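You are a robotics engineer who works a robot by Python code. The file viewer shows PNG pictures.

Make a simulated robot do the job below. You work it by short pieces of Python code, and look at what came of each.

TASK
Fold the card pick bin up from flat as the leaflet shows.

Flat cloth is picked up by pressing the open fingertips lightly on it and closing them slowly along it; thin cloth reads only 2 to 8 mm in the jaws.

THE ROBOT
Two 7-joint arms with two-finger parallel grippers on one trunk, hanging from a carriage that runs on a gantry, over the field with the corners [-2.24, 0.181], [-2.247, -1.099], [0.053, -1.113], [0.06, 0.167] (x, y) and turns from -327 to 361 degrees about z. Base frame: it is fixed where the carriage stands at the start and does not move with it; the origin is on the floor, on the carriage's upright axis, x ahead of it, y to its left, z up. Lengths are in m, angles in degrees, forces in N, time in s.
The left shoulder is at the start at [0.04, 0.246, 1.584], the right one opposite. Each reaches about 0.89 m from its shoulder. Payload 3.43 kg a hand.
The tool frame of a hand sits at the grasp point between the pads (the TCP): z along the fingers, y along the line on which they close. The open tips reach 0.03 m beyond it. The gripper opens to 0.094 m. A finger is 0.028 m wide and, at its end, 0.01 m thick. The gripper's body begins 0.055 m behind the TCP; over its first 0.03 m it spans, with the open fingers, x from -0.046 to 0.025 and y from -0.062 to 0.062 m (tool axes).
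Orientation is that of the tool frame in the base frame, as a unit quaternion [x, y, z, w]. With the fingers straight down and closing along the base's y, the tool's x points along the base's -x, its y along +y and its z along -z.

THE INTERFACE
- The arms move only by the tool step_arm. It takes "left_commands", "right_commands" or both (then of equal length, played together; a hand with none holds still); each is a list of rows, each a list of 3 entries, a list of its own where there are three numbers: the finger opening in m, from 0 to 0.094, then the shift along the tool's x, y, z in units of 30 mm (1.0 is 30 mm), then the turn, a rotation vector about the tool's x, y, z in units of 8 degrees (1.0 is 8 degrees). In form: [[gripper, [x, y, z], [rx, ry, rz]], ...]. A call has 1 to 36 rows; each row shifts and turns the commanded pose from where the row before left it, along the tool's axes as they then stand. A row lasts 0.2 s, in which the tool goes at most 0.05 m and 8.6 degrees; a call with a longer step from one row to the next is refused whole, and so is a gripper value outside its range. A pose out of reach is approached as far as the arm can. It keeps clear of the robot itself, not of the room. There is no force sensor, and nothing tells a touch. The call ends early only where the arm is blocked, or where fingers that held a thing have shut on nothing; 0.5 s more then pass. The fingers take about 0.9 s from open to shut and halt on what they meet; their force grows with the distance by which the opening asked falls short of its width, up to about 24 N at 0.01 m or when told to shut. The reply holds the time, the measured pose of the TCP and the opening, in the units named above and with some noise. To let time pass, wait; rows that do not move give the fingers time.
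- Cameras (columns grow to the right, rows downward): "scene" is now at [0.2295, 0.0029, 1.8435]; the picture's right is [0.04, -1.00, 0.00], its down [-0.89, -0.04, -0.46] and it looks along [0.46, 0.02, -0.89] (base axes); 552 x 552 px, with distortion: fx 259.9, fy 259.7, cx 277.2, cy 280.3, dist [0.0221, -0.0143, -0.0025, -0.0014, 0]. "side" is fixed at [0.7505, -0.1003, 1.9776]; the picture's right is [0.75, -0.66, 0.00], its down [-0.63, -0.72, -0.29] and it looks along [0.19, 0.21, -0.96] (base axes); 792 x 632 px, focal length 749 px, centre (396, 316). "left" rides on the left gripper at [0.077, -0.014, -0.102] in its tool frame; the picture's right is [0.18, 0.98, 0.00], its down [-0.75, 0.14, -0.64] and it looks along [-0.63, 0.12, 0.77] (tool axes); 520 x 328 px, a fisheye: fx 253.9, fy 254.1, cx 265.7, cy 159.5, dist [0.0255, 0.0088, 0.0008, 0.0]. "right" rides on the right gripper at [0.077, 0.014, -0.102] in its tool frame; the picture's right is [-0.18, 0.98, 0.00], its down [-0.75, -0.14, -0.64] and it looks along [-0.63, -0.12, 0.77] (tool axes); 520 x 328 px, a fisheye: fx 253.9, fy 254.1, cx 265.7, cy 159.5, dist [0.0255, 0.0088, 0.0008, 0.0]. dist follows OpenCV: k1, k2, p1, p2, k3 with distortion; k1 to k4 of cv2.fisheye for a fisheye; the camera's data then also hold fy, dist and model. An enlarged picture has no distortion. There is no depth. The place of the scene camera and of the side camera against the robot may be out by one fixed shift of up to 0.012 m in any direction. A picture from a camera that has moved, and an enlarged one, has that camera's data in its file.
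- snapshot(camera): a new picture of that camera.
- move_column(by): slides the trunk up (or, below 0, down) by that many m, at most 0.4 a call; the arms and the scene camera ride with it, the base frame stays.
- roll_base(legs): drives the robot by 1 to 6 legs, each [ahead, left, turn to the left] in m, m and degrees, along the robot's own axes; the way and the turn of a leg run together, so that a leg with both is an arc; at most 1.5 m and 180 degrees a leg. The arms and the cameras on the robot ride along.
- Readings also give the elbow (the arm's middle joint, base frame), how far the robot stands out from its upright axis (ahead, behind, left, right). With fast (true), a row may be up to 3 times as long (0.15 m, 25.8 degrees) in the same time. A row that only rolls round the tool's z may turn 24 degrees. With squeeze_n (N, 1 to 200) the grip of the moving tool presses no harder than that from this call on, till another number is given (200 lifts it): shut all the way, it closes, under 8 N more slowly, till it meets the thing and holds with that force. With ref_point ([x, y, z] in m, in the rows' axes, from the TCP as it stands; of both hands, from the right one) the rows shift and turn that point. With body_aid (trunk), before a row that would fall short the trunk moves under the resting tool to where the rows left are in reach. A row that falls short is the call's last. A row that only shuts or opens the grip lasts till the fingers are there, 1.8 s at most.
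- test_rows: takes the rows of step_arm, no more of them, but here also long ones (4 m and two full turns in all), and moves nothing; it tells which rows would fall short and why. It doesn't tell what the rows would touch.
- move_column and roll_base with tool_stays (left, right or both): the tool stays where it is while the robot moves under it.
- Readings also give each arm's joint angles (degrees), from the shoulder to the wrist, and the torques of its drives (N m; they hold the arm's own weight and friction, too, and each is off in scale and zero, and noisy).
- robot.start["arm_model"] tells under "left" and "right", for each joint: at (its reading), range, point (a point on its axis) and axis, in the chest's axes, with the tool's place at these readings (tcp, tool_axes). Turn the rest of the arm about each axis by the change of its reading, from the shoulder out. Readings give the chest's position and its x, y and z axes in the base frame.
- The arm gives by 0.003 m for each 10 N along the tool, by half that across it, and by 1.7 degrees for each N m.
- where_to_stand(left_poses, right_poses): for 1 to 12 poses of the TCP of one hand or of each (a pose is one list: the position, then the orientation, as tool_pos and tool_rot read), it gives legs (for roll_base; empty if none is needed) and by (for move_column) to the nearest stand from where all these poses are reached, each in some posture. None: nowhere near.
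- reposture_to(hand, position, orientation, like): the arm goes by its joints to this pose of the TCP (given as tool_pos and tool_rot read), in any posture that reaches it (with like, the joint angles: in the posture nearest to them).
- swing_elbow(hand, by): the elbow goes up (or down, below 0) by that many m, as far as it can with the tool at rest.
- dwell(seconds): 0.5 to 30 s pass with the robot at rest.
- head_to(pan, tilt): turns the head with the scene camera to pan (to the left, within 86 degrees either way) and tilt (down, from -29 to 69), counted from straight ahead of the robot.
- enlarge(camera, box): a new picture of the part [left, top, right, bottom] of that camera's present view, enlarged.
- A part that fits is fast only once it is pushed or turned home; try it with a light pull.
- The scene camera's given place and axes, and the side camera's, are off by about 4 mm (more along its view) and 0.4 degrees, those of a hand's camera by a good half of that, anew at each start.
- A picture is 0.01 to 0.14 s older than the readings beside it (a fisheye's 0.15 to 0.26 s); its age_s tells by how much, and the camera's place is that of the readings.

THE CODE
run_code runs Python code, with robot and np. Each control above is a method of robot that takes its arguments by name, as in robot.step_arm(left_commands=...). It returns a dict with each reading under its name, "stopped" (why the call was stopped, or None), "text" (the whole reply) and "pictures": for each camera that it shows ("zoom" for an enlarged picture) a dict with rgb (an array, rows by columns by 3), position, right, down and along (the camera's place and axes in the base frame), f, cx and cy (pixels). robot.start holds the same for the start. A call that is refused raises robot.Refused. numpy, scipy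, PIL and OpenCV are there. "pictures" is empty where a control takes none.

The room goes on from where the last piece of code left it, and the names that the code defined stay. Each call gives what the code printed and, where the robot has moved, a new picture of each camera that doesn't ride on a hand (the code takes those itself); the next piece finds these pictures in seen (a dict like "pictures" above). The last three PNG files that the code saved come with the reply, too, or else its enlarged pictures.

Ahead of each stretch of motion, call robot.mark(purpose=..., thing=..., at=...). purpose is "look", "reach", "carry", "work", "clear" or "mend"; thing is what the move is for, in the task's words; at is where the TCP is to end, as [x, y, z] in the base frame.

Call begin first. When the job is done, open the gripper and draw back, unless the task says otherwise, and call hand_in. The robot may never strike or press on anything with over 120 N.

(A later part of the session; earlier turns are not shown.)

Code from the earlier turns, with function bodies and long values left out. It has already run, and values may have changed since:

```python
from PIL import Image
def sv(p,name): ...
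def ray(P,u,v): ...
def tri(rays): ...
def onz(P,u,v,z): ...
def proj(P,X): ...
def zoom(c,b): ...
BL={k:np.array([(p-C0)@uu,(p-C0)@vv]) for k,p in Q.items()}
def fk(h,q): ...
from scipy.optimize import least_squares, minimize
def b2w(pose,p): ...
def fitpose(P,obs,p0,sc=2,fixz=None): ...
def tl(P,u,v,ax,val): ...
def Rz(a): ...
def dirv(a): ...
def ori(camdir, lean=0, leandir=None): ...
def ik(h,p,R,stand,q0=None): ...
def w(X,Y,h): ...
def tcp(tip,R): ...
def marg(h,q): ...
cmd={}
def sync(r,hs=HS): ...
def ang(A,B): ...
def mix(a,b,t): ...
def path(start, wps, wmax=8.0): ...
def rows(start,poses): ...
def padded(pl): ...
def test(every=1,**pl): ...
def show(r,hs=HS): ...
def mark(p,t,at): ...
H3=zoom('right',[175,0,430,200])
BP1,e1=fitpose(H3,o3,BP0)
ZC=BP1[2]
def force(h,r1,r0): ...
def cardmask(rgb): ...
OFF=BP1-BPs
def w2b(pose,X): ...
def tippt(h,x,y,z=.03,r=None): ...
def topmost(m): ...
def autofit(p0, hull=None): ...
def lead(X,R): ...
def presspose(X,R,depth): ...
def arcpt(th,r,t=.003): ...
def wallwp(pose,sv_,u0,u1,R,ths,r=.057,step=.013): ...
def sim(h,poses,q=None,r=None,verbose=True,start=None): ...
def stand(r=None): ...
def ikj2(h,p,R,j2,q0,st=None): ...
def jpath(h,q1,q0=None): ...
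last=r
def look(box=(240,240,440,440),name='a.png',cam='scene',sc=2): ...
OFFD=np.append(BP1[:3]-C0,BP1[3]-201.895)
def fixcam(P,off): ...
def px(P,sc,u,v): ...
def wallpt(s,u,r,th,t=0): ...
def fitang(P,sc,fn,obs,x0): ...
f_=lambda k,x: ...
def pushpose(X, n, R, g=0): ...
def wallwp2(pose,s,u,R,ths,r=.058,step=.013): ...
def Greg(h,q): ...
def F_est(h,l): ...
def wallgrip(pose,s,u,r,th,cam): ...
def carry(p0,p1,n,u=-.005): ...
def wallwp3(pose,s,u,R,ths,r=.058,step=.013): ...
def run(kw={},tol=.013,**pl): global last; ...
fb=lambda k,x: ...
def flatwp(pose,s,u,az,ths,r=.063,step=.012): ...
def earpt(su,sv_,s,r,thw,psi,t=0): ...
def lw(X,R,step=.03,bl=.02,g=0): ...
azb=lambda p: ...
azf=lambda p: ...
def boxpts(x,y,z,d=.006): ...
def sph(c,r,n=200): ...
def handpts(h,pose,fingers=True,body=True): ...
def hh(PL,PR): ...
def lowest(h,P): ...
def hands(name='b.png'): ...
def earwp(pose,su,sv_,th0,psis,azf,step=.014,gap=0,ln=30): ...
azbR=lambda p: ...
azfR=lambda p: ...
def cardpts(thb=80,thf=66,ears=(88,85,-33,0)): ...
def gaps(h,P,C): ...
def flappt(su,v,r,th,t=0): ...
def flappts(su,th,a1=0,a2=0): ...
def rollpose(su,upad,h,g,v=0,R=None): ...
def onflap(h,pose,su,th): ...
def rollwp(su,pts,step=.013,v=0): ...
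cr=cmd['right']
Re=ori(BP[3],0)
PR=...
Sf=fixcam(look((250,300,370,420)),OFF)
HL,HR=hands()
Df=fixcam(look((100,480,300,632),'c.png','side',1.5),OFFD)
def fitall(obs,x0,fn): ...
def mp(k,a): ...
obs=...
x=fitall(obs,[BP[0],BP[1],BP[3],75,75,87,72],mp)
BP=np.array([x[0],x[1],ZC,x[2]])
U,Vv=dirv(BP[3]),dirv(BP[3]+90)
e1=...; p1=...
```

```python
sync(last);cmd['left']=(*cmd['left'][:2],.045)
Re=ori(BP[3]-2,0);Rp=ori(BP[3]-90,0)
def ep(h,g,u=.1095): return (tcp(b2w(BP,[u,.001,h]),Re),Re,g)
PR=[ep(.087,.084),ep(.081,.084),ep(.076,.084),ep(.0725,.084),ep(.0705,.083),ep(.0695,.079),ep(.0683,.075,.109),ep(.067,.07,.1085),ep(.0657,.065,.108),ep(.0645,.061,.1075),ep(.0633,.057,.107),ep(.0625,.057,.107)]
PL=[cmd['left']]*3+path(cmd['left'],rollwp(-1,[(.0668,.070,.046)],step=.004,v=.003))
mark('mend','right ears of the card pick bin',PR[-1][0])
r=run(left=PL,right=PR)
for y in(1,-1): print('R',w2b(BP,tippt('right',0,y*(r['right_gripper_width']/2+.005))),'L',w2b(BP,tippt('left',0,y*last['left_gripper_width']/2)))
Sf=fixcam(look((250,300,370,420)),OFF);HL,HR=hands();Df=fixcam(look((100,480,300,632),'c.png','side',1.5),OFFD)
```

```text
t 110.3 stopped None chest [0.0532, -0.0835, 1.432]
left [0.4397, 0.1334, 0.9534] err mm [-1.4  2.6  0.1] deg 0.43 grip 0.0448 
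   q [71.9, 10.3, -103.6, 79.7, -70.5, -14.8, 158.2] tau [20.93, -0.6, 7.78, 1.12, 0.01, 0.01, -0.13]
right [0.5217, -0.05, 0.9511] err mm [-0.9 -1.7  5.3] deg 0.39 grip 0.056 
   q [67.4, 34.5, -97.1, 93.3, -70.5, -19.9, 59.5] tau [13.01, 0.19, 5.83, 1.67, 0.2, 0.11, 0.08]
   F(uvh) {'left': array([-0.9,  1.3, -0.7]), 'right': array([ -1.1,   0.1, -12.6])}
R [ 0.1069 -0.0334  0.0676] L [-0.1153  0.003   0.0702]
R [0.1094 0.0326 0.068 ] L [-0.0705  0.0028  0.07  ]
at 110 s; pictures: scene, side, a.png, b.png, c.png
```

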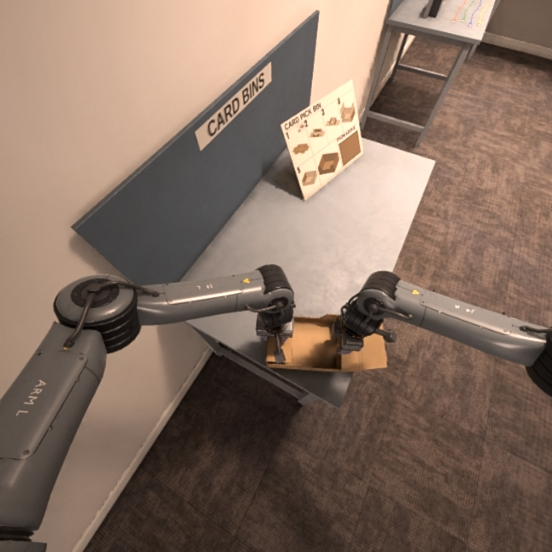

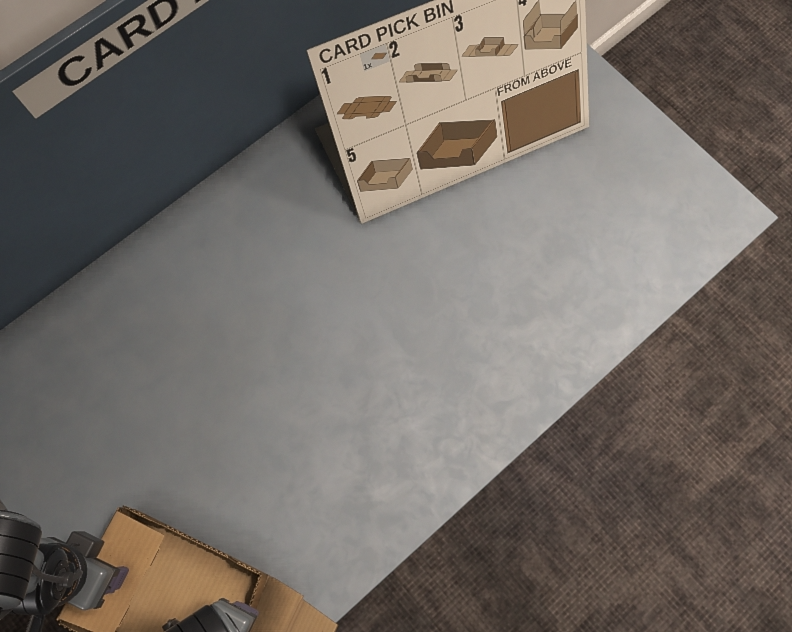

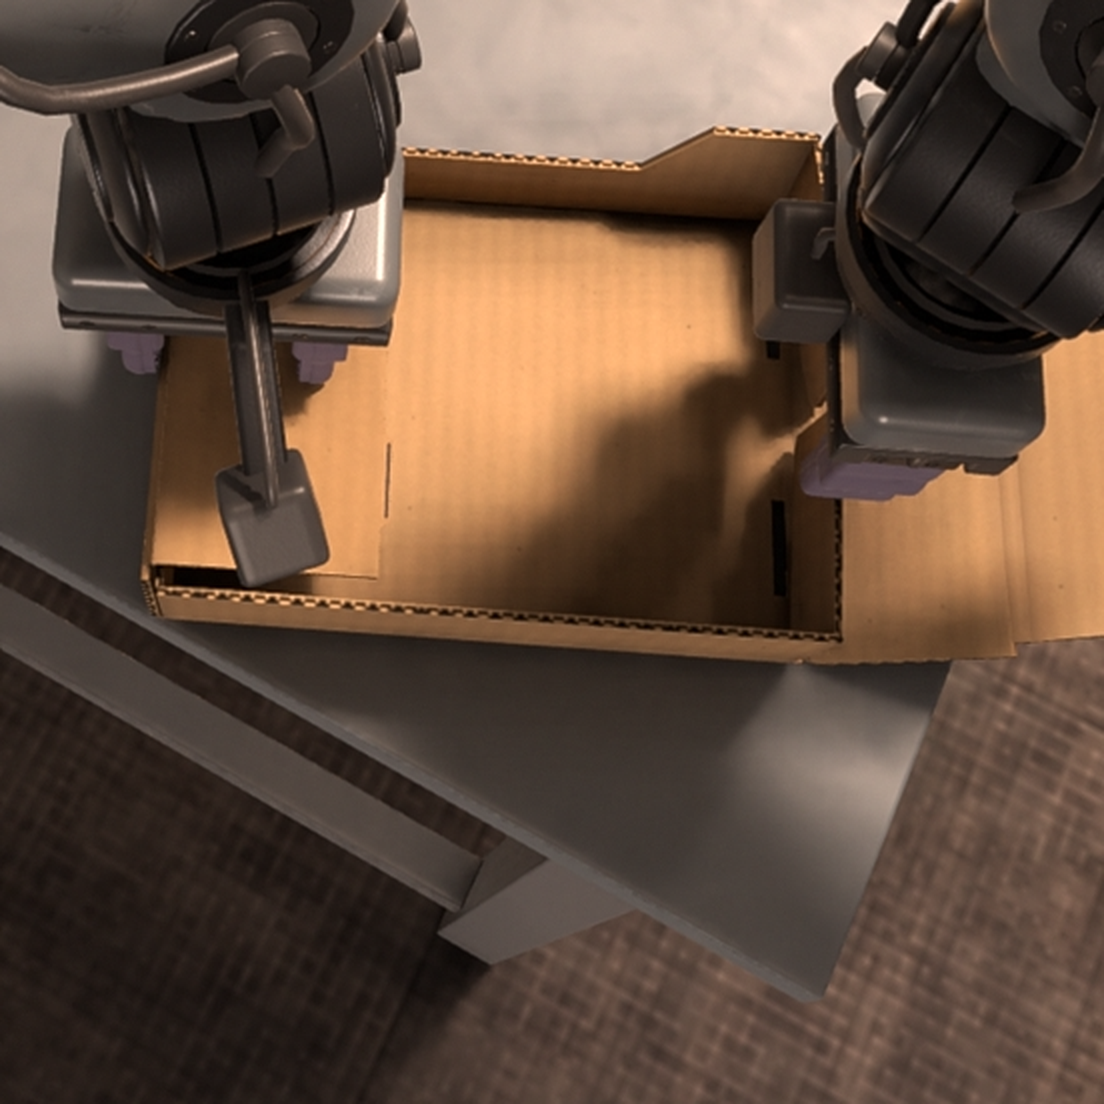

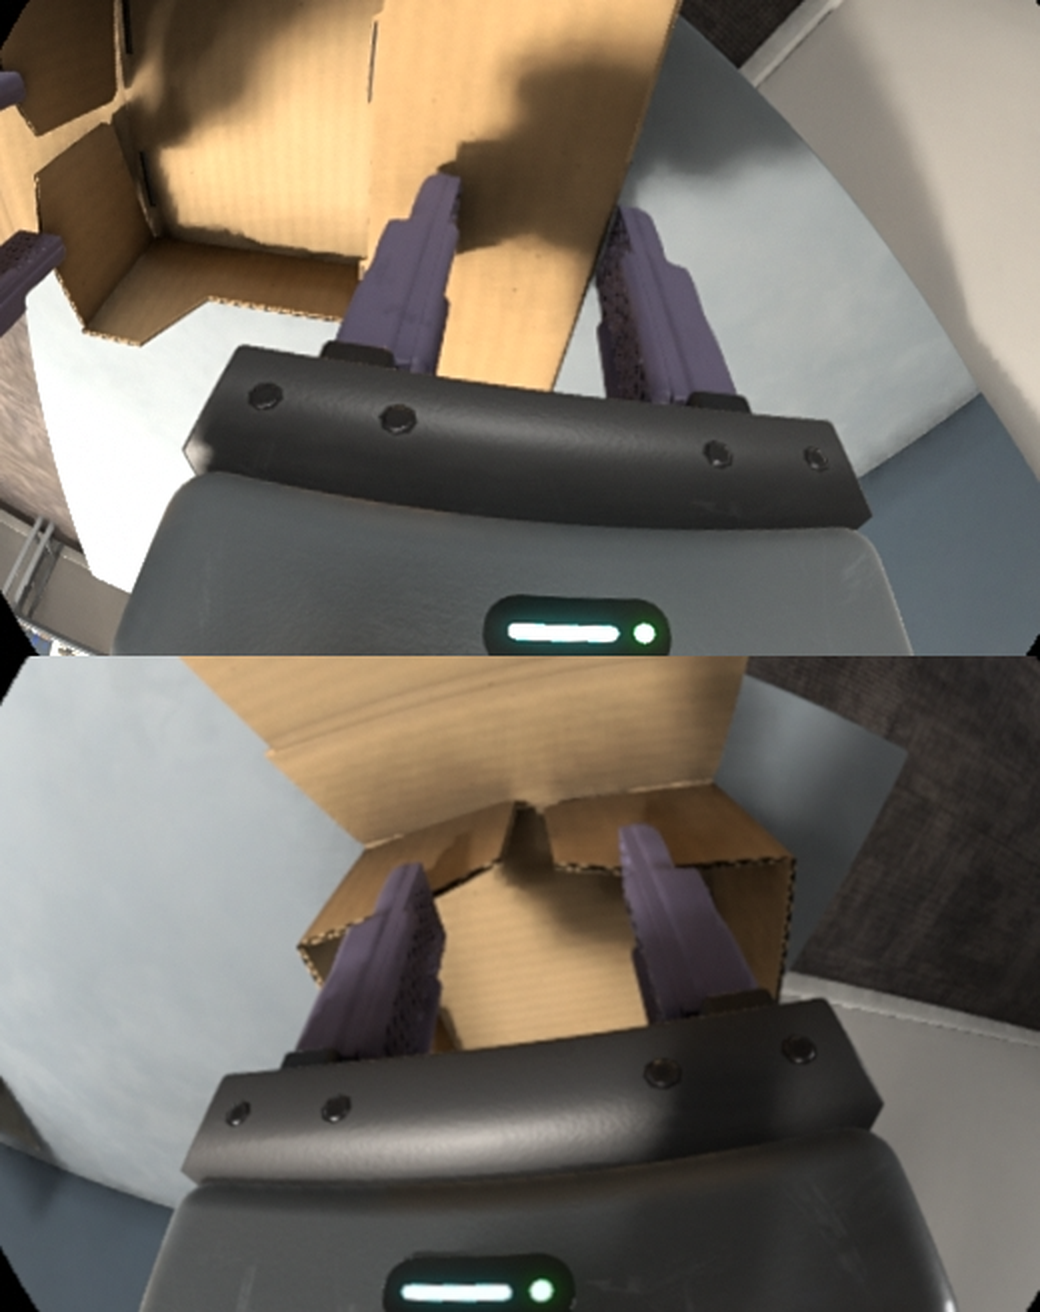

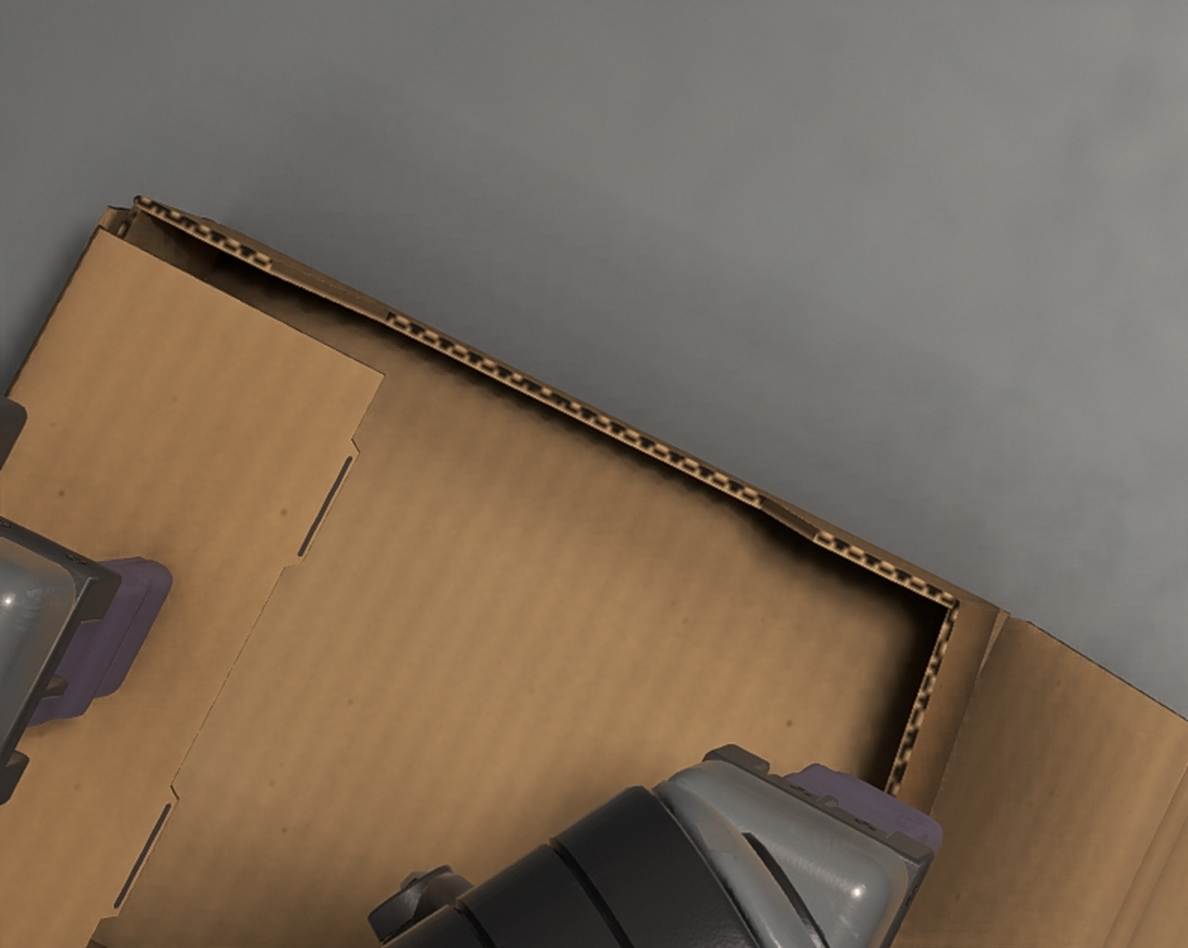

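```python
obs=[(Sf,2,'slotNL',(779,549)),(Sf,2,('w',-1,-.105),(160,592)),(Sf,2,('w',-1,.105),(839,637)),(Sf,2,('w',1,.105),(817,137)),(Sf,2,('w',1,.07),(715,131)),
(Df,1.5,('w',1,-.105),(138,200)),(Df,1.5,('w',1,.105),(954,601)),(Df,1.5,('w',1,.07),(816,536)),
(HR,2,('e',1,.072,.0545),(499,862-656)),(HR,2,('e',-1,.072,.0545),(554,865-656)),(Sf,2,'cNL',(800,661))]
x=fitall(obs,[BP[0],BP[1],BP[3],88,85,87,85],mp)
BP=np.array([x[0],x[1],ZC,x[2]]);U,Vv=dirv(BP[3]),dirv(BP[3]+90);Rp=ori(BP[3]-90,0)
def Lrep(h='left'):
    print(h,'pads',[w2b(BP,tippt(h,0,y*last[h+'_gripper_width']/2)) for y in(1,-1)])
Lrep();sync(last,['left'])
P=path(cmd['left'],rollwp(-1,[(.0685,.052,.046)],step=.006,v=.003))
mark('work','left inner wall of the card pick bin',rollpose(-1,.078,.026,.036)[0])
r=run(left=P);Lrep()
if np.linalg.norm(F_est('left',r))<11:
    r=run(left=path(cmd['left'],rollwp(-1,[(.073,.04,.041),(.079,.028,.034)],step=.006,v=.003)));Lrep()
Sf=fixcam(look((250,300,370,420)),OFF);HL,HR=hands();Df=fixcam(look((50,495,200,632),'c.png','side',1.5),OFFD)
```

```text
[  0.4757   0.0471 294.7918  87.7143  85.9911  87.1456  81.7707] [1.4 0.8 2.  1.1 1.4 0.9 1.2 1.2 3.3 2.8 1.1]
left pads [array([-0.116 ,  0.0036,  0.0702]), array([-0.0712,  0.0036,  0.07  ])]
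t 111.5 stopped None chest [0.0533, -0.0834, 1.4321]
left [0.4419, 0.1314, 0.9356] err mm [ 1.8 -0.   0.3] deg 0.16 grip 0.0451 
   q [70.2, 9.6, -104.2, 76.8, -68.5, -14.8, 155.9] tau [19.12, -1.96, 6.92, 1.2, 0.34, 0.1, -0.12]
   F(uvh) {'left': array([ 0.5,  1.2, -4.7]), 'right': array([ -1.4,   0.3, -12.4])}
left pads [array([-0.1132,  0.0046,  0.0523]), array([-0.0681,  0.0046,  0.0524])]
t 112.8 stopped None chest [0.0532, -0.0831, 1.4325]
left [0.44, 0.136, 0.9138] err mm [1.8 0.5 2.5] deg 0.18 grip 0.0351 
   q [68.8, 9.1, -106.5, 74.1, -65.2, -14.6, 153.9] tau [18.08, -2.53, 7.06, 2.11, 0.66, 0.32, -0.07]
   F(uvh) {'left': array([ 2. ,  0.5, -5.3]), 'right': array([ -0.6,   1. , -12.6])}
left pads [array([-0.1132,  0.0048,  0.0305]), array([-0.0781,  0.0048,  0.0305])]
at 113 s; pictures: scene, side, a.png, b.png, c.png
```

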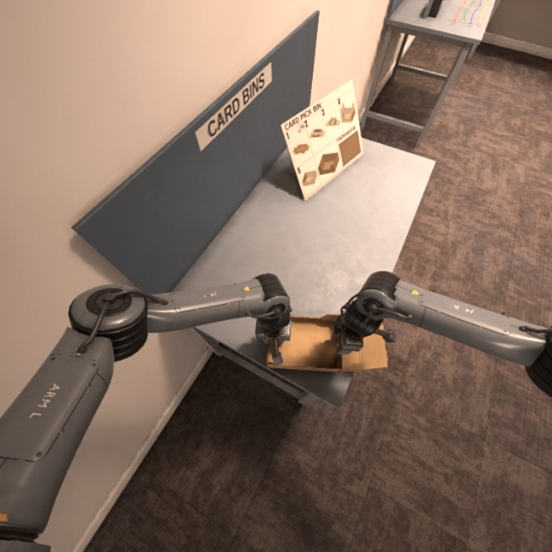

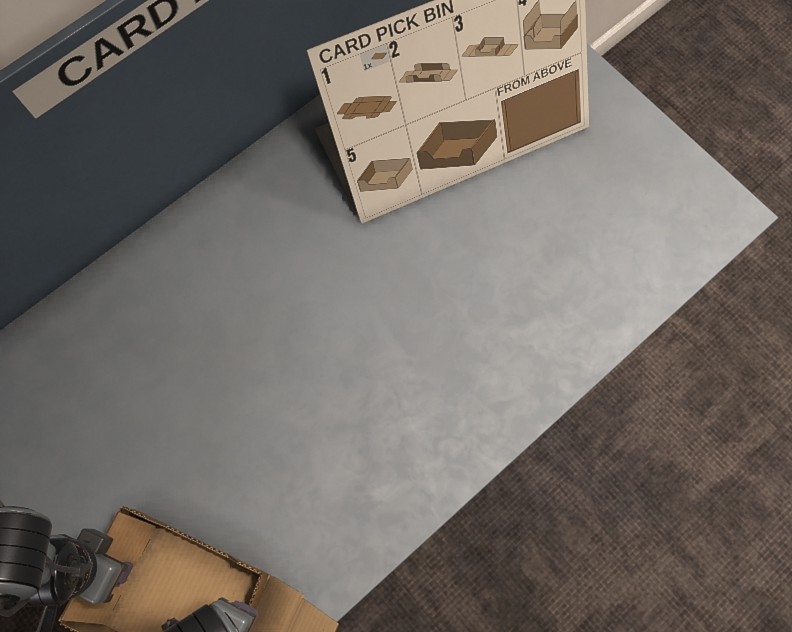

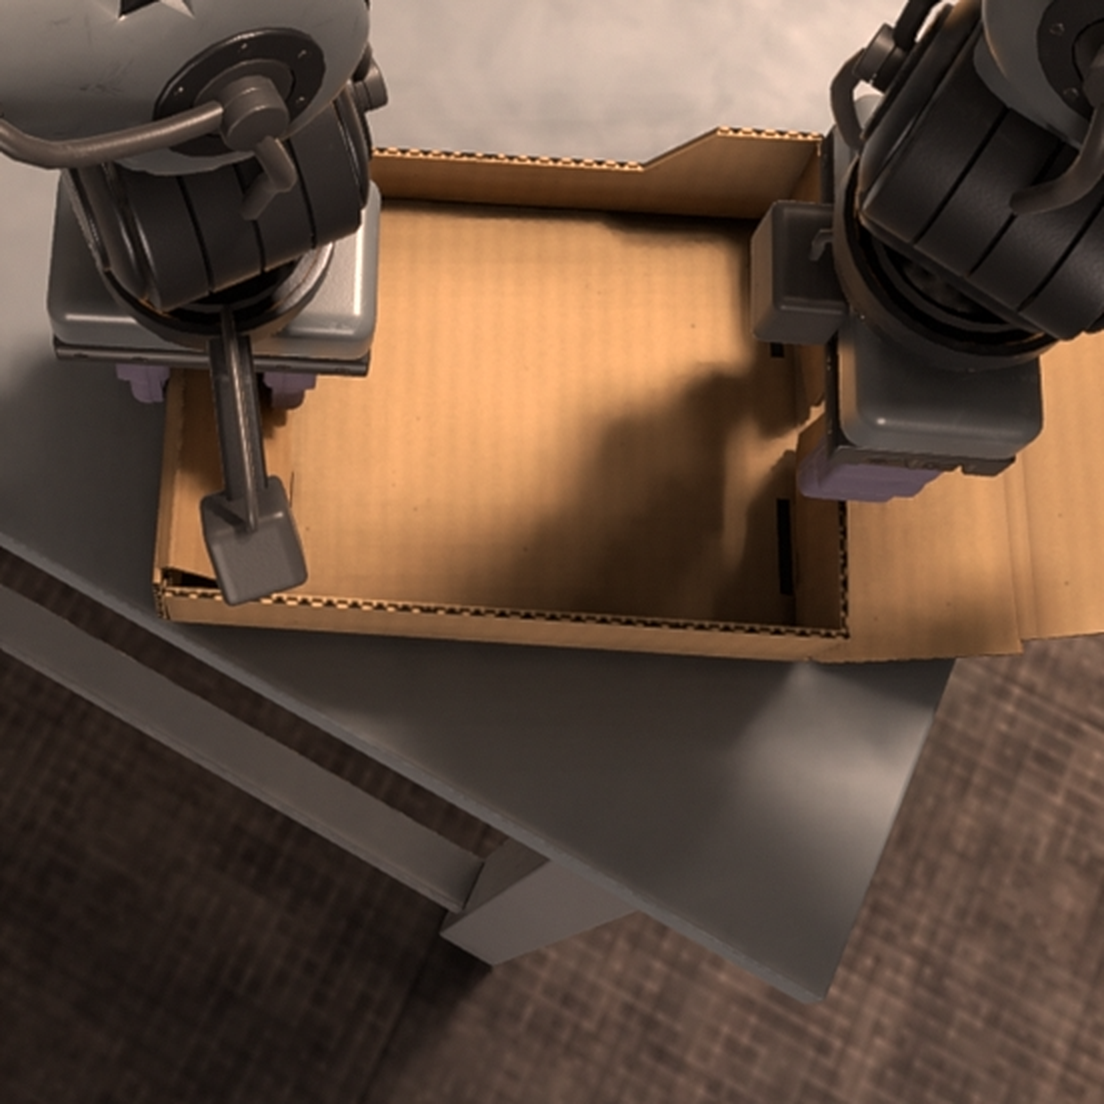

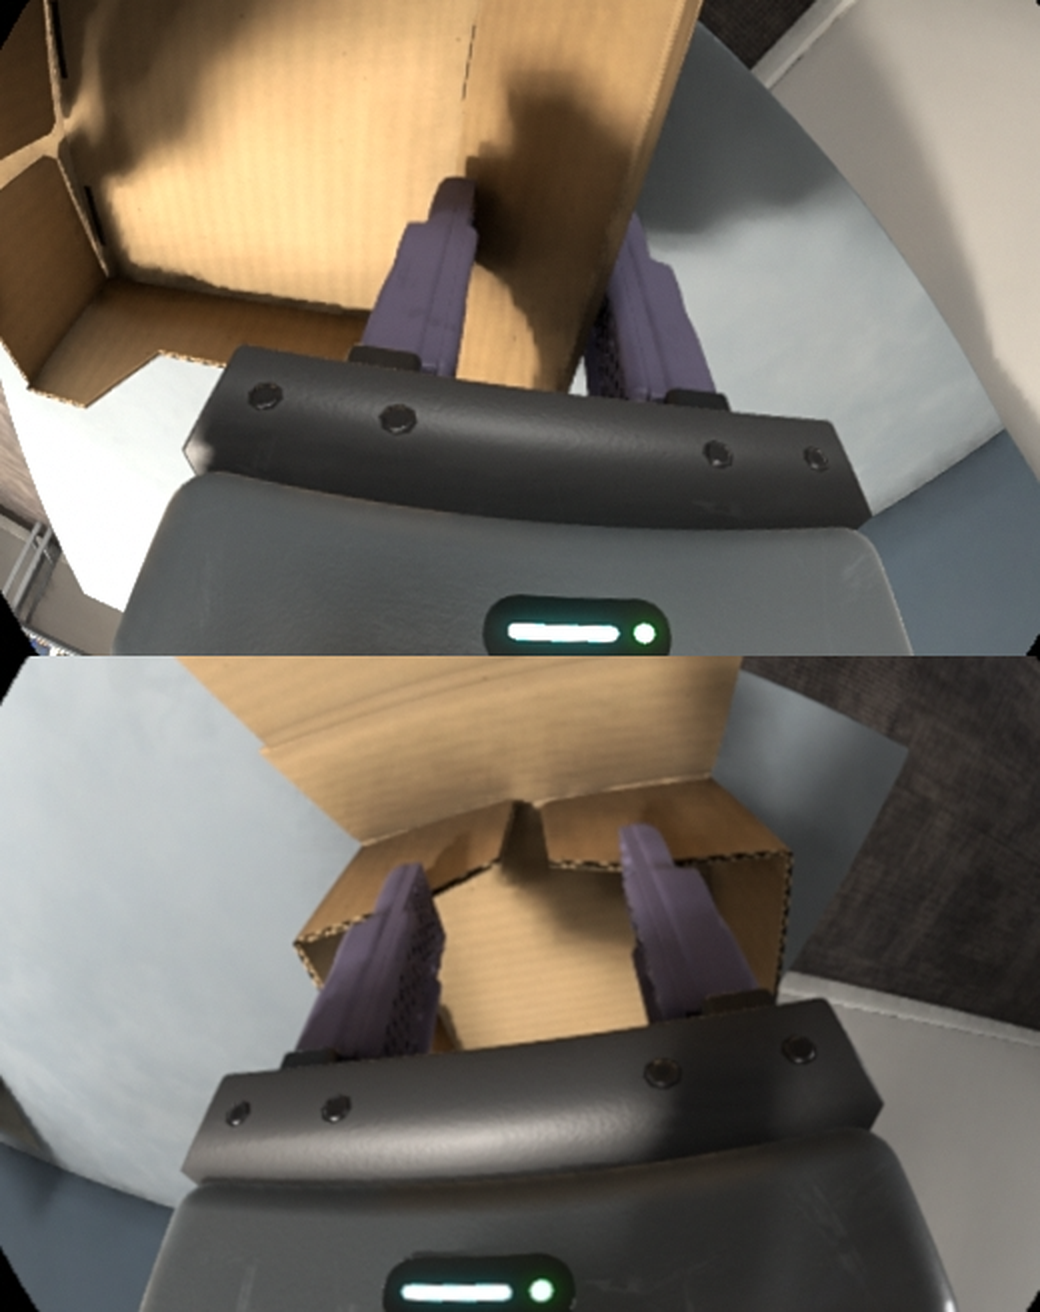

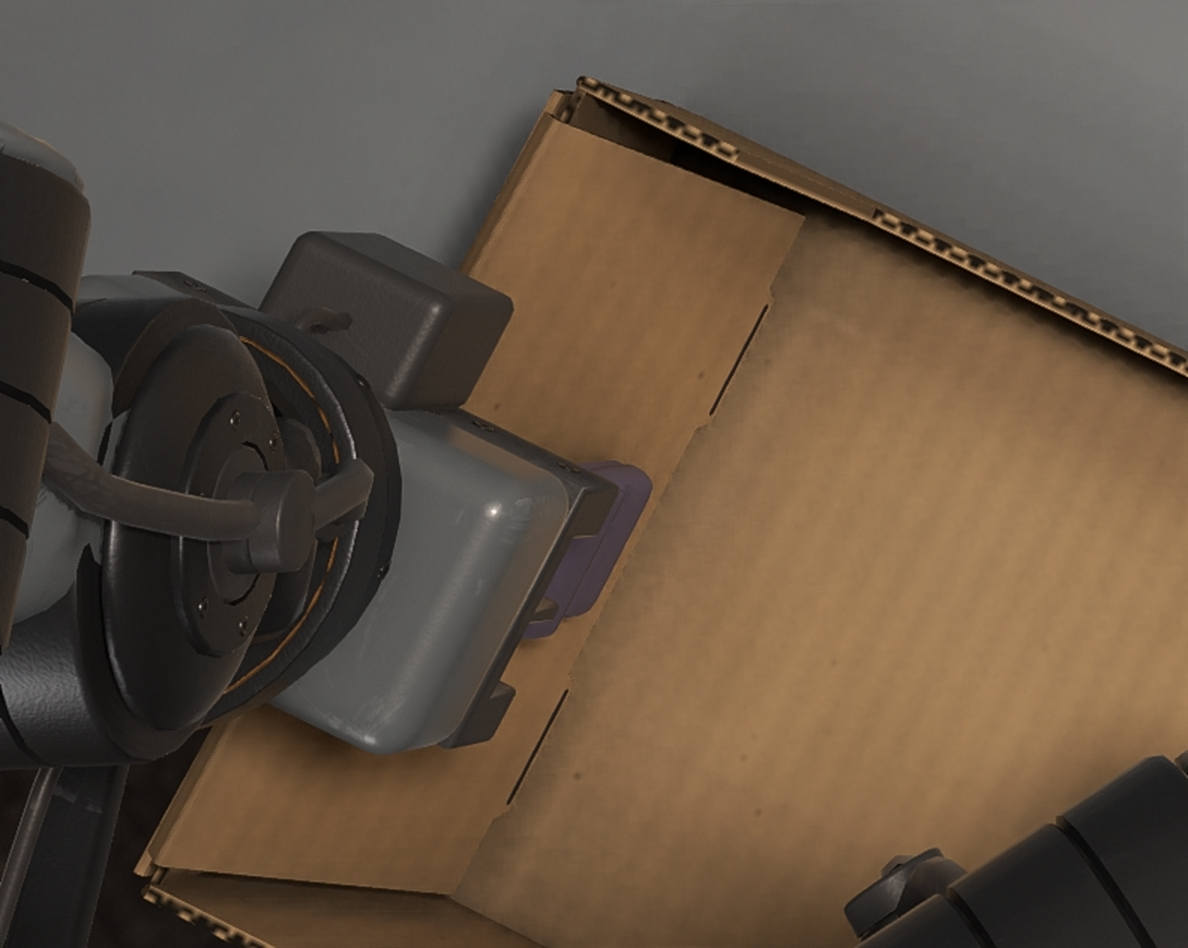

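```python
def tp(su,u,h,g,v=.003,R=None):
    R=Rp if R is None else R;return (tcp(b2w(BP,[su*u,v,h]),R),R,g)
P=[tp(-1,.096,.027,.029),tp(-1,.097,.0255,.024),tp(-1,.098,.024,.019),tp(-1,.0995,.023,.014),tp(-1,.101,.022,.008),tp(-1,.102,.0215,0),tp(-1,.1025,.021,0),tp(-1,.1025,.021,0)]
mark('work','left inner wall of the card pick bin',P[-1][0])
r=run(left=P);Lrep();print(r['text'])
Sf=fixcam(look((250,300,370,420)),OFF);HLz=look((170,0,400,200),'b.png','left',2);Df=fixcam(look((50,495,200,632),'c.png','side',1.5),OFFD)
```

```text
t 114.7 stopped None chest [0.0535, -0.0828, 1.4323]
left [0.4378, 0.142, 0.9067] err mm [2.3 0.6 2.4] deg 0.54 grip 0.0142 
   q [68.1, 10.2, -106.6, 74.3, -63.9, -15.2, 152.8] tau [17.05, -4.57, 6.17, 1.88, 0.97, 0.43, 0.03]
   F(uvh) {'left': array([ 3.5,  0.6, -9. ]), 'right': array([ -0.2,   1.2, -12.2])}
left pads [array([-0.1089,  0.0054,  0.0234]), array([-0.0947,  0.0055,  0.0235])]
time: 114.7
left_tool_pos: [0.4378, 0.142, 0.9067]
left_tool_rot: [-0.216, 0.976, -0.004, 0.002]
left_gripper_width: 0.0142
left_joint angles: [68.1, 10.2, -106.6, 74.3, -63.9, -15.2, 152.8]
left_joint torques: [17.05, -4.57, 6.17, 1.88, 0.97, 0.43, 0.03]
left_elbow: [0.2479, 0.3155, 1.2954]
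right_tool_pos: [0.5224, -0.0481, 0.9501]
right_tool_rot: [0.834, -0.552, 0.0, -0.002]
right_gripper_width: 0.056
right_joint angles: [67.3, 34.3, -97.2, 93.1, -70.4, -19.8, 59.3]
right_joint torques: [13.69, 0.85, 6.0, 1.4, 0.16, -0.26, 0.13]
right_elbow: [0.5134, -0.3176, 1.3106]
left joints allow a turn about the tool's z of: [350.0, -40.0]
trunk travel left (down, up): [-0.584, 0.197]
robot x, y, heading: [0.0526, -0.0808, 25.8]
stands out: [0.524, 0.094, 0.355, 0.484]
chest position: [0.0535, -0.0828, 1.4323]
chest axes: [[0.9004, 0.435, 0.0009], [-0.435, 0.9004, 0.0006], [-0.0005, -0.0009, 1.0]]
head pan, tilt: [2.4, 62.7]
at 115 s; pictures: scene, side, a.png, b.png, c.png
```

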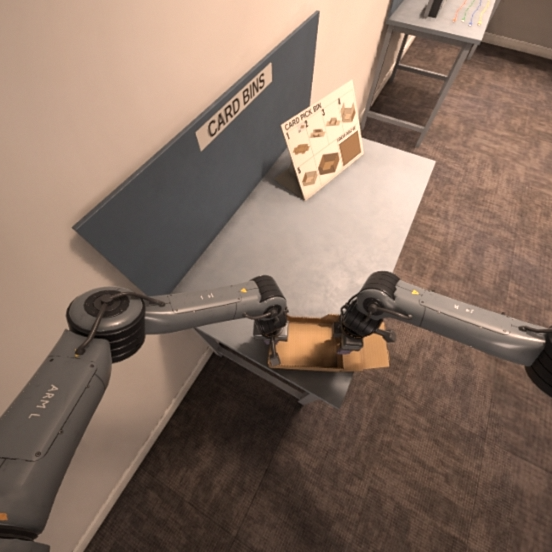

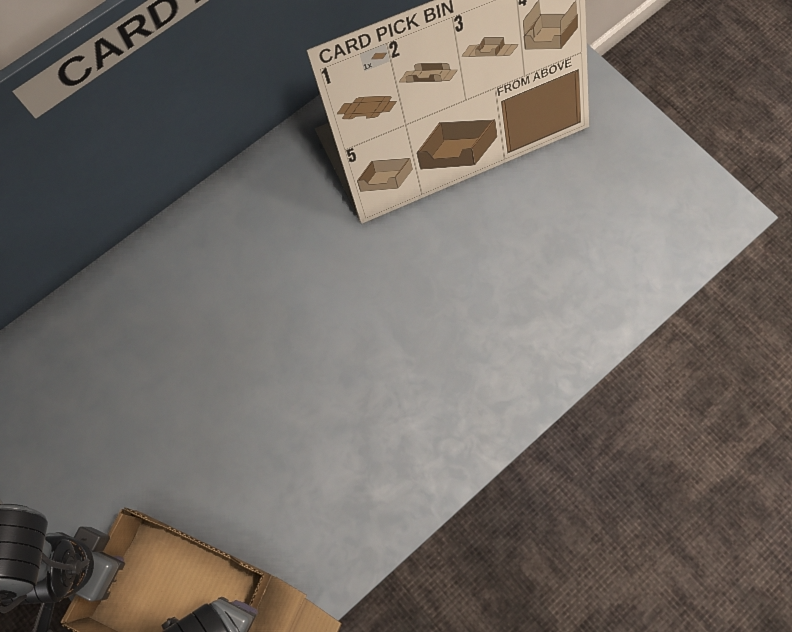

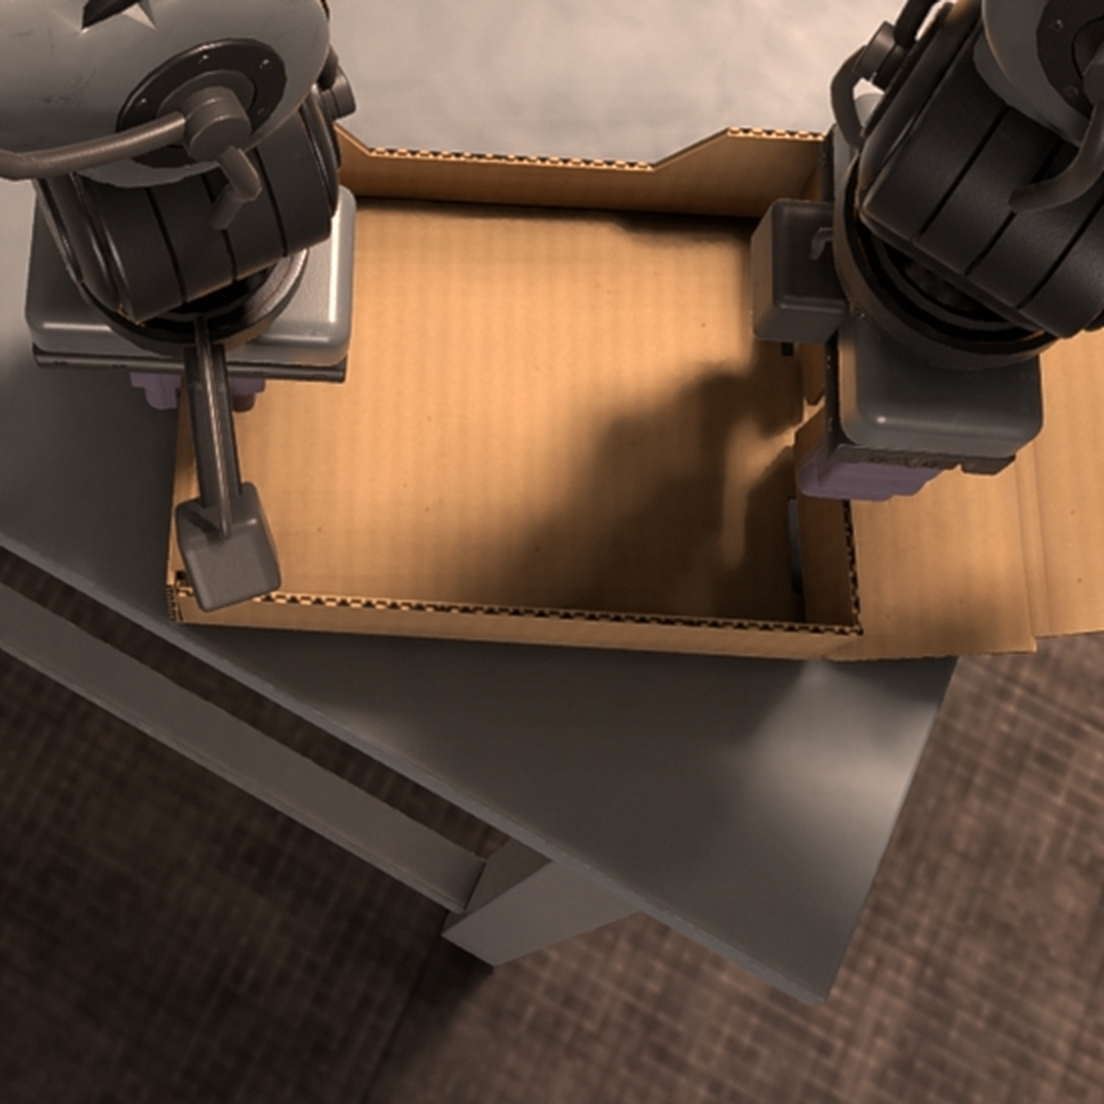

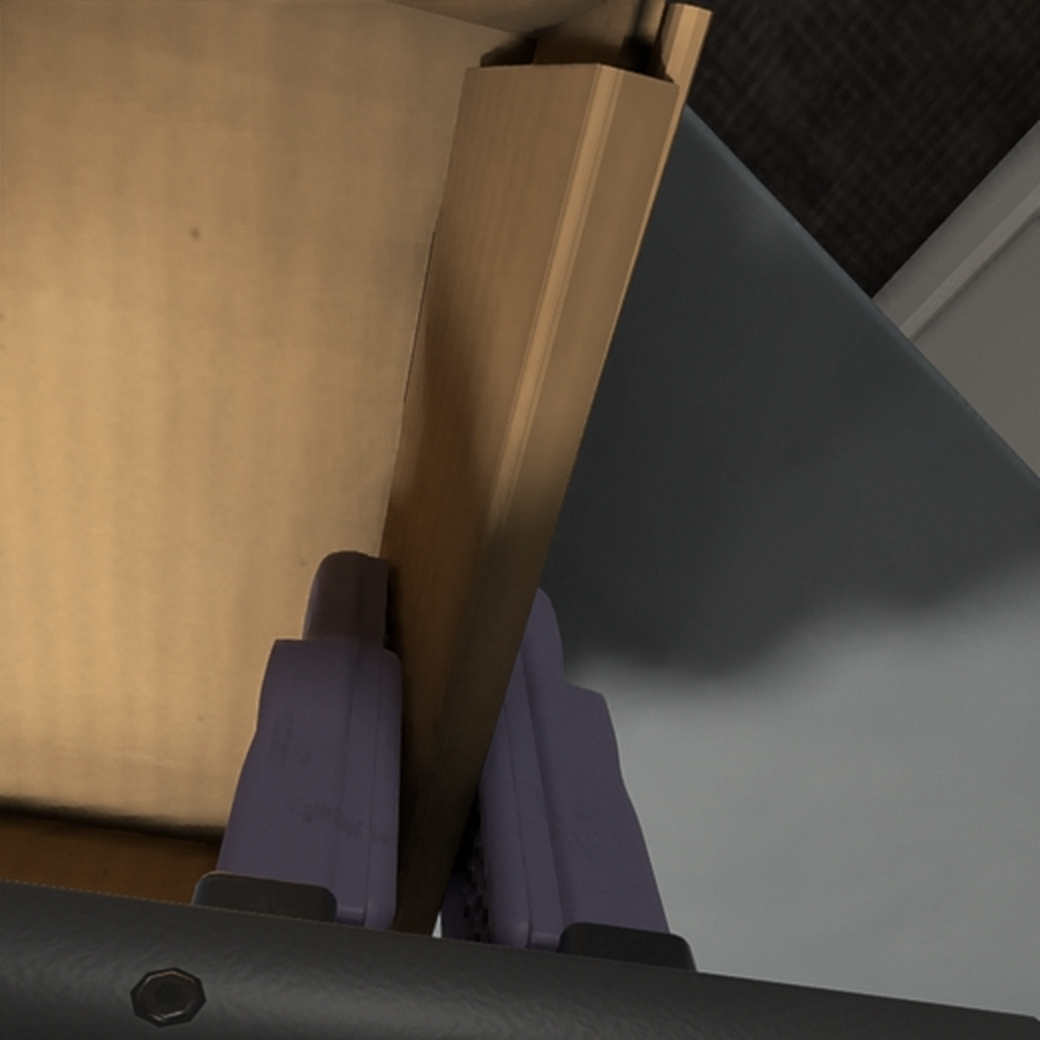

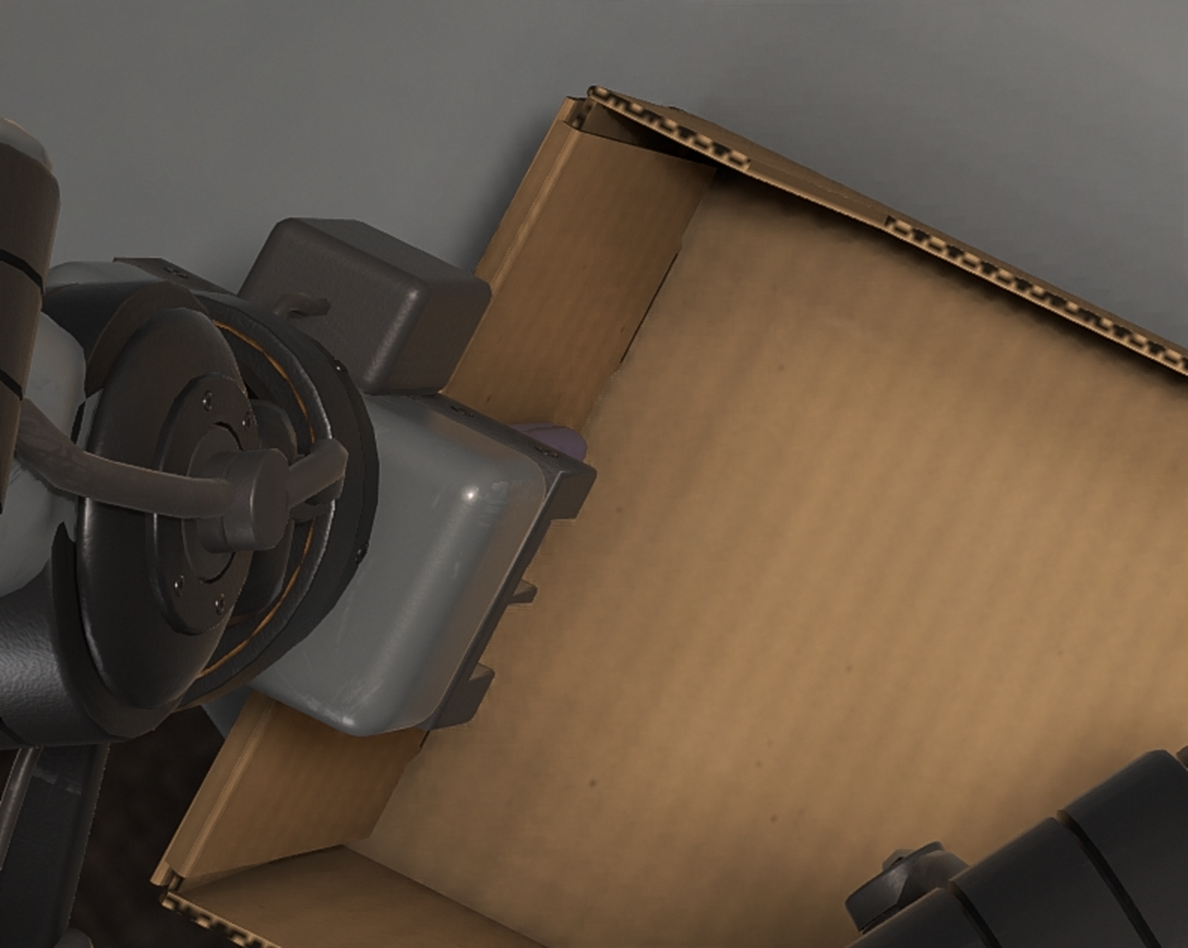

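```python
obs=[(Sf,2,('w',-1,.105),(859,632)),(Sf,2,('w',1,.07),(729,131)),(Sf,2,('w',-1,-.105),(179,592)),
(Df,1.5,('w',1,-.105),(593,91)),(Df,1.5,('w',-1,-.105),(165,897)),(Df,1.5,('w',1,-.07),(746,163)),(Sf,2,'cNL',(819,659)),(Sf,2,'cFL',(178,620))]
x=fitall(obs,[BP[0],BP[1],BP[3],88,85,87,85],mp);BPn=np.array([x[0],x[1],ZC,x[2]]);print(w2b(BP,BPn[:3]))
for nm,a,b in(('foot near corner',(468,69),(343,846)),('top inner',(601,64),(176,875)),('strip outer',(675,84),(163,869)),('shoulder',(712,10),(151,881)),('dot',(195,234),(593,783))):
    p1,e1=tri([ray(HLz,*px(HLz,2,*a)),ray(Df,*px(Df,1.5,*b))])
    o_,d_=ray(HLz,*px(HLz,2,*a));o_=w2b(BPn,o_);d_=Rz(BPn[3]).T@d_;vv_=-.0775 if nm=='shoulder' else -.0705
    print(nm,w2b(BPn,p1),round(e1,4),'on v',o_+d_*(vv_-o_[1])/d_[1],'on floor',o_+d_*(0-o_[2])/d_[2])
print('tab line',w2b(BPn,onz(Df,*px(Df,1.5,676,255),ZC+.001)),w2b(BPn,onz(Df,*px(Df,1.5,622,361),ZC+.001)),'foot',w2b(BPn,onz(Df,*px(Df,1.5,716,171),ZC+.003)),w2b(BPn,onz(Df,*px(Df,1.5,365,853),ZC+.003)))
Dz=fixcam(look((112,500,162,560),'c.png','side',1.5),OFFD)
look((250,0,330,100),'b.png','left',1.5);HL,HR=hands('a.png')
```

```text
[  0.4791   0.0443 294.9728  86.5931  87.7226  87.      85.    ] [0.5 0.7 0.9 0.1 0.8 1.  1.8 1. ]
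[0.0039 0.0019 0.    ]
foot near corner [-0.0977 -0.0724  0.0158] 0.0008 on v [-0.1011 -0.0705 -0.057 ] on floor [-0.0988 -0.0716  0.    ]
top inner [-0.1038 -0.0749  0.078 ] 0.0002 on v [ 0.0211 -0.0705  0.9131] on floor [-0.1156 -0.0752  0.    ]
strip outer [-0.1083 -0.0753  0.0756] 0.0012 on v [ 0.116  -0.0705  1.1211] on floor [-0.1257 -0.0751 -0.    ]
shoulder [-0.1108 -0.0794  0.0703] 0.0009 on v [-0.1054 -0.0775  0.0975] on floor [-0.1276 -0.0829  0.    ]
dot [-0.0635 -0.0464 -0.0037] 0.0008 on v [-0.0887 -0.0705  0.1317] on floor [-0.0647 -0.0465  0.    ]
tab line [-0.0967  0.0501  0.001 ] [-0.0966  0.0273  0.001 ] foot [-0.0968  0.0684  0.003 ] [-0.0964 -0.0754  0.003 ]
at 115 s; pictures: c.png, b.png, a.png
```

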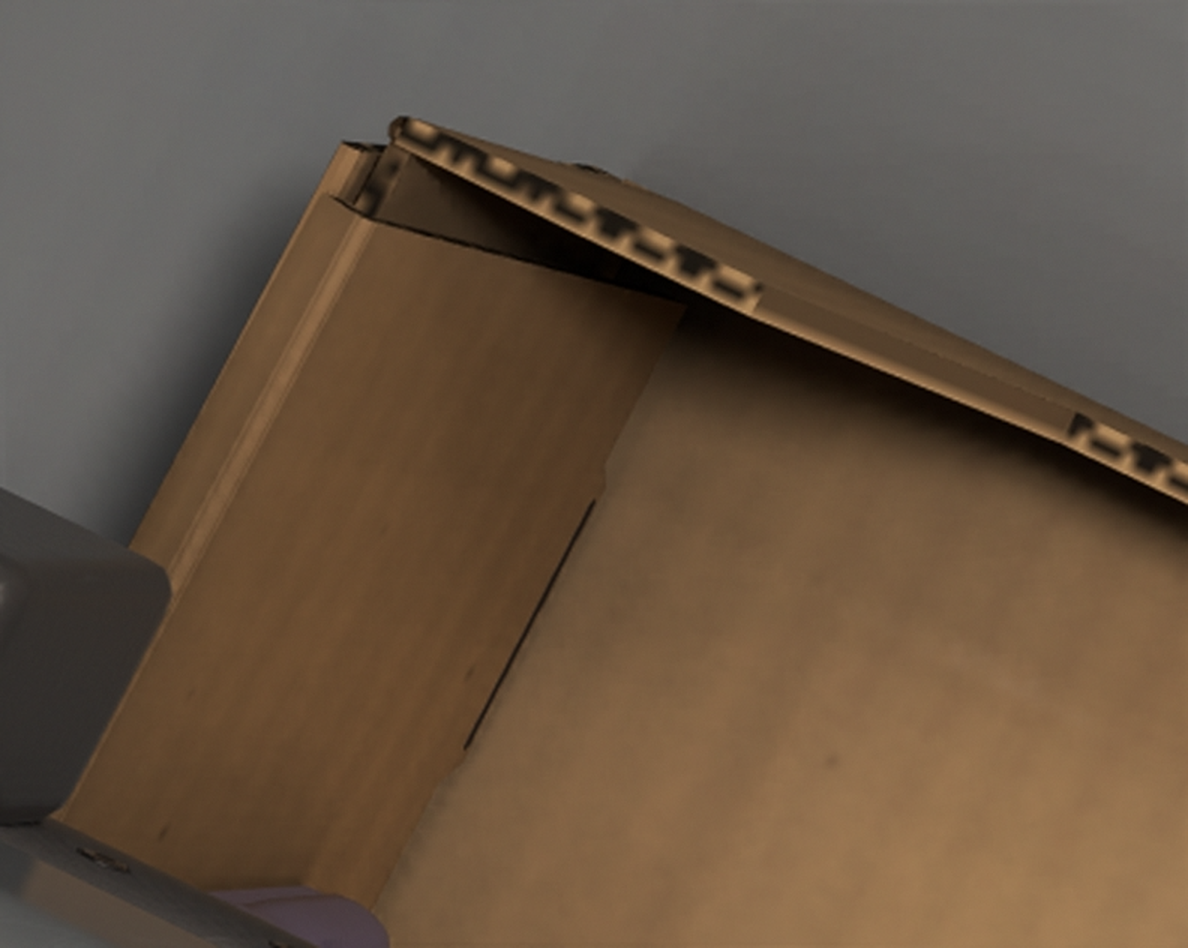

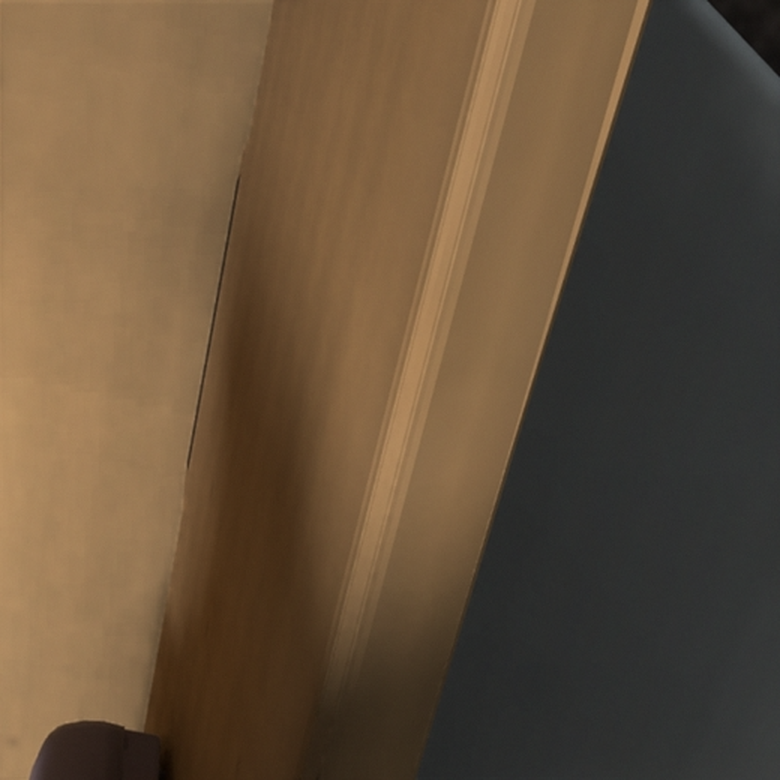

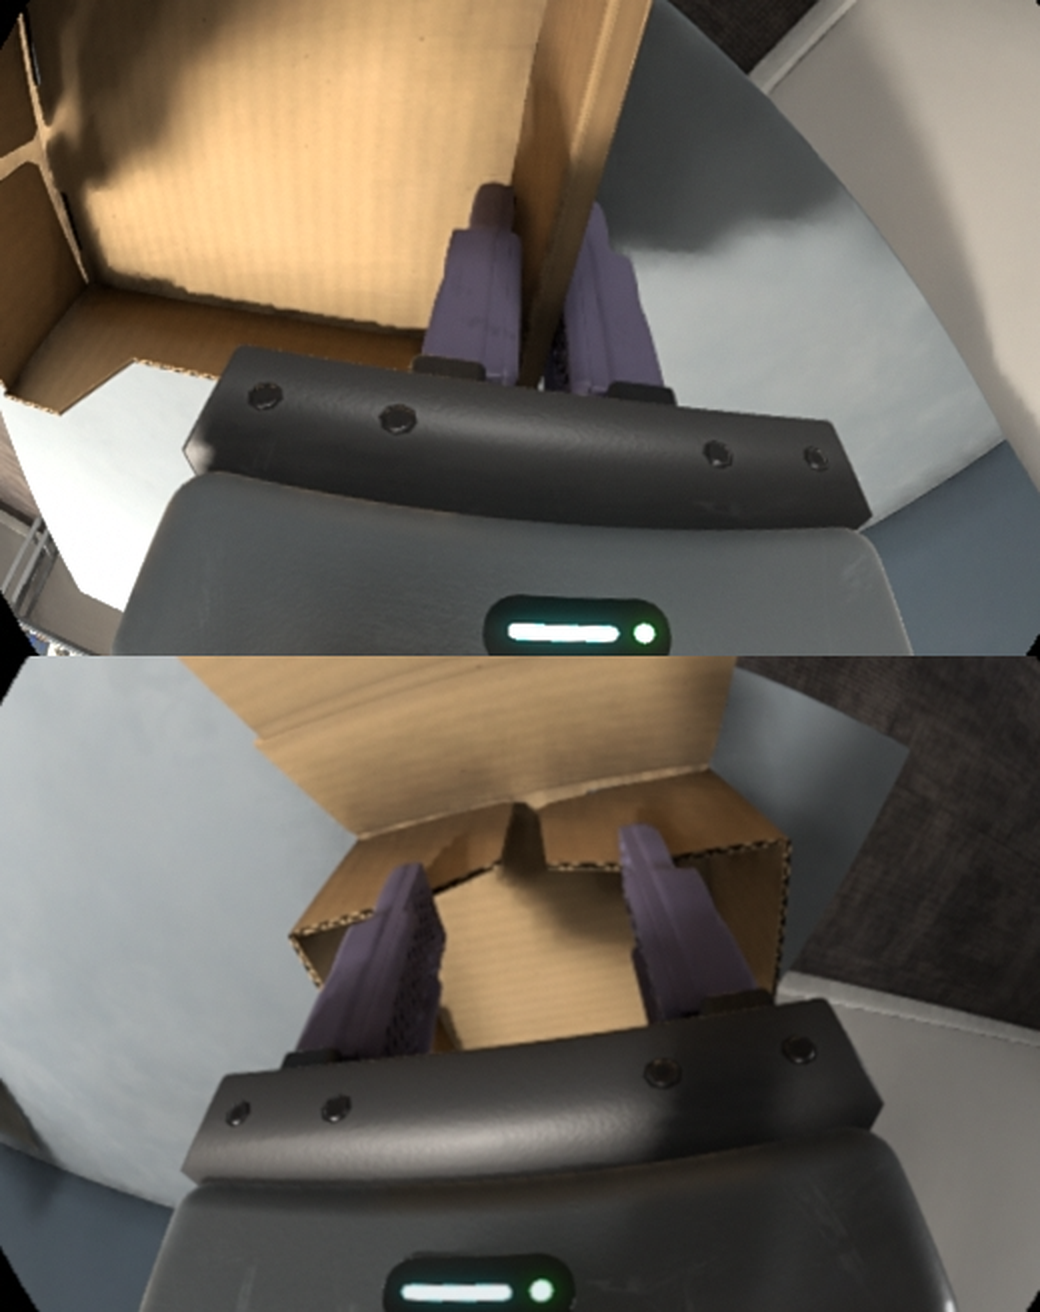

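```python
Ha=look((195,0,335,110),'a.png','left',2)
Da=fixcam(look((60,585,150,632),'b.png','side',1.8),OFFD)
# flat geometry from the early hand picture
for nm,uv in (('edge',(420,272)),('tab tip',(305,277)),('line',(305,283)),('crease2',(400,541)),('crease1',(400,556)),('shoulder',(231,573)),('slot outer',(366,748)),('slot inner',(366,758)),('base crease',(470,733))):
    print(nm,w2b(BP1,onz(H3,*px(H3,2,*uv),BP1[2])))
im=Image.fromarray(H3['rgb']).crop((90,120,230,400)).resize((560,1120),Image.LANCZOS);im.save('c.png')
```

```text
edge [0.2589 0.0103 0.    ]
tab tip [0.2614 0.0406 0.    ]
line [0.2601 0.0408 0.    ]
crease2 [0.1858 0.0209 0.    ]
crease1 [0.1808 0.0213 0.    ]
shoulder [0.1814 0.0773 0.    ]
slot outer [0.1036 0.0401 0.    ]
slot inner [0.0986 0.0406 0.    ]
base crease [ 0.1061 -0.0002  0.    ]
at 115 s; pictures: a.png, b.png, c.png
```

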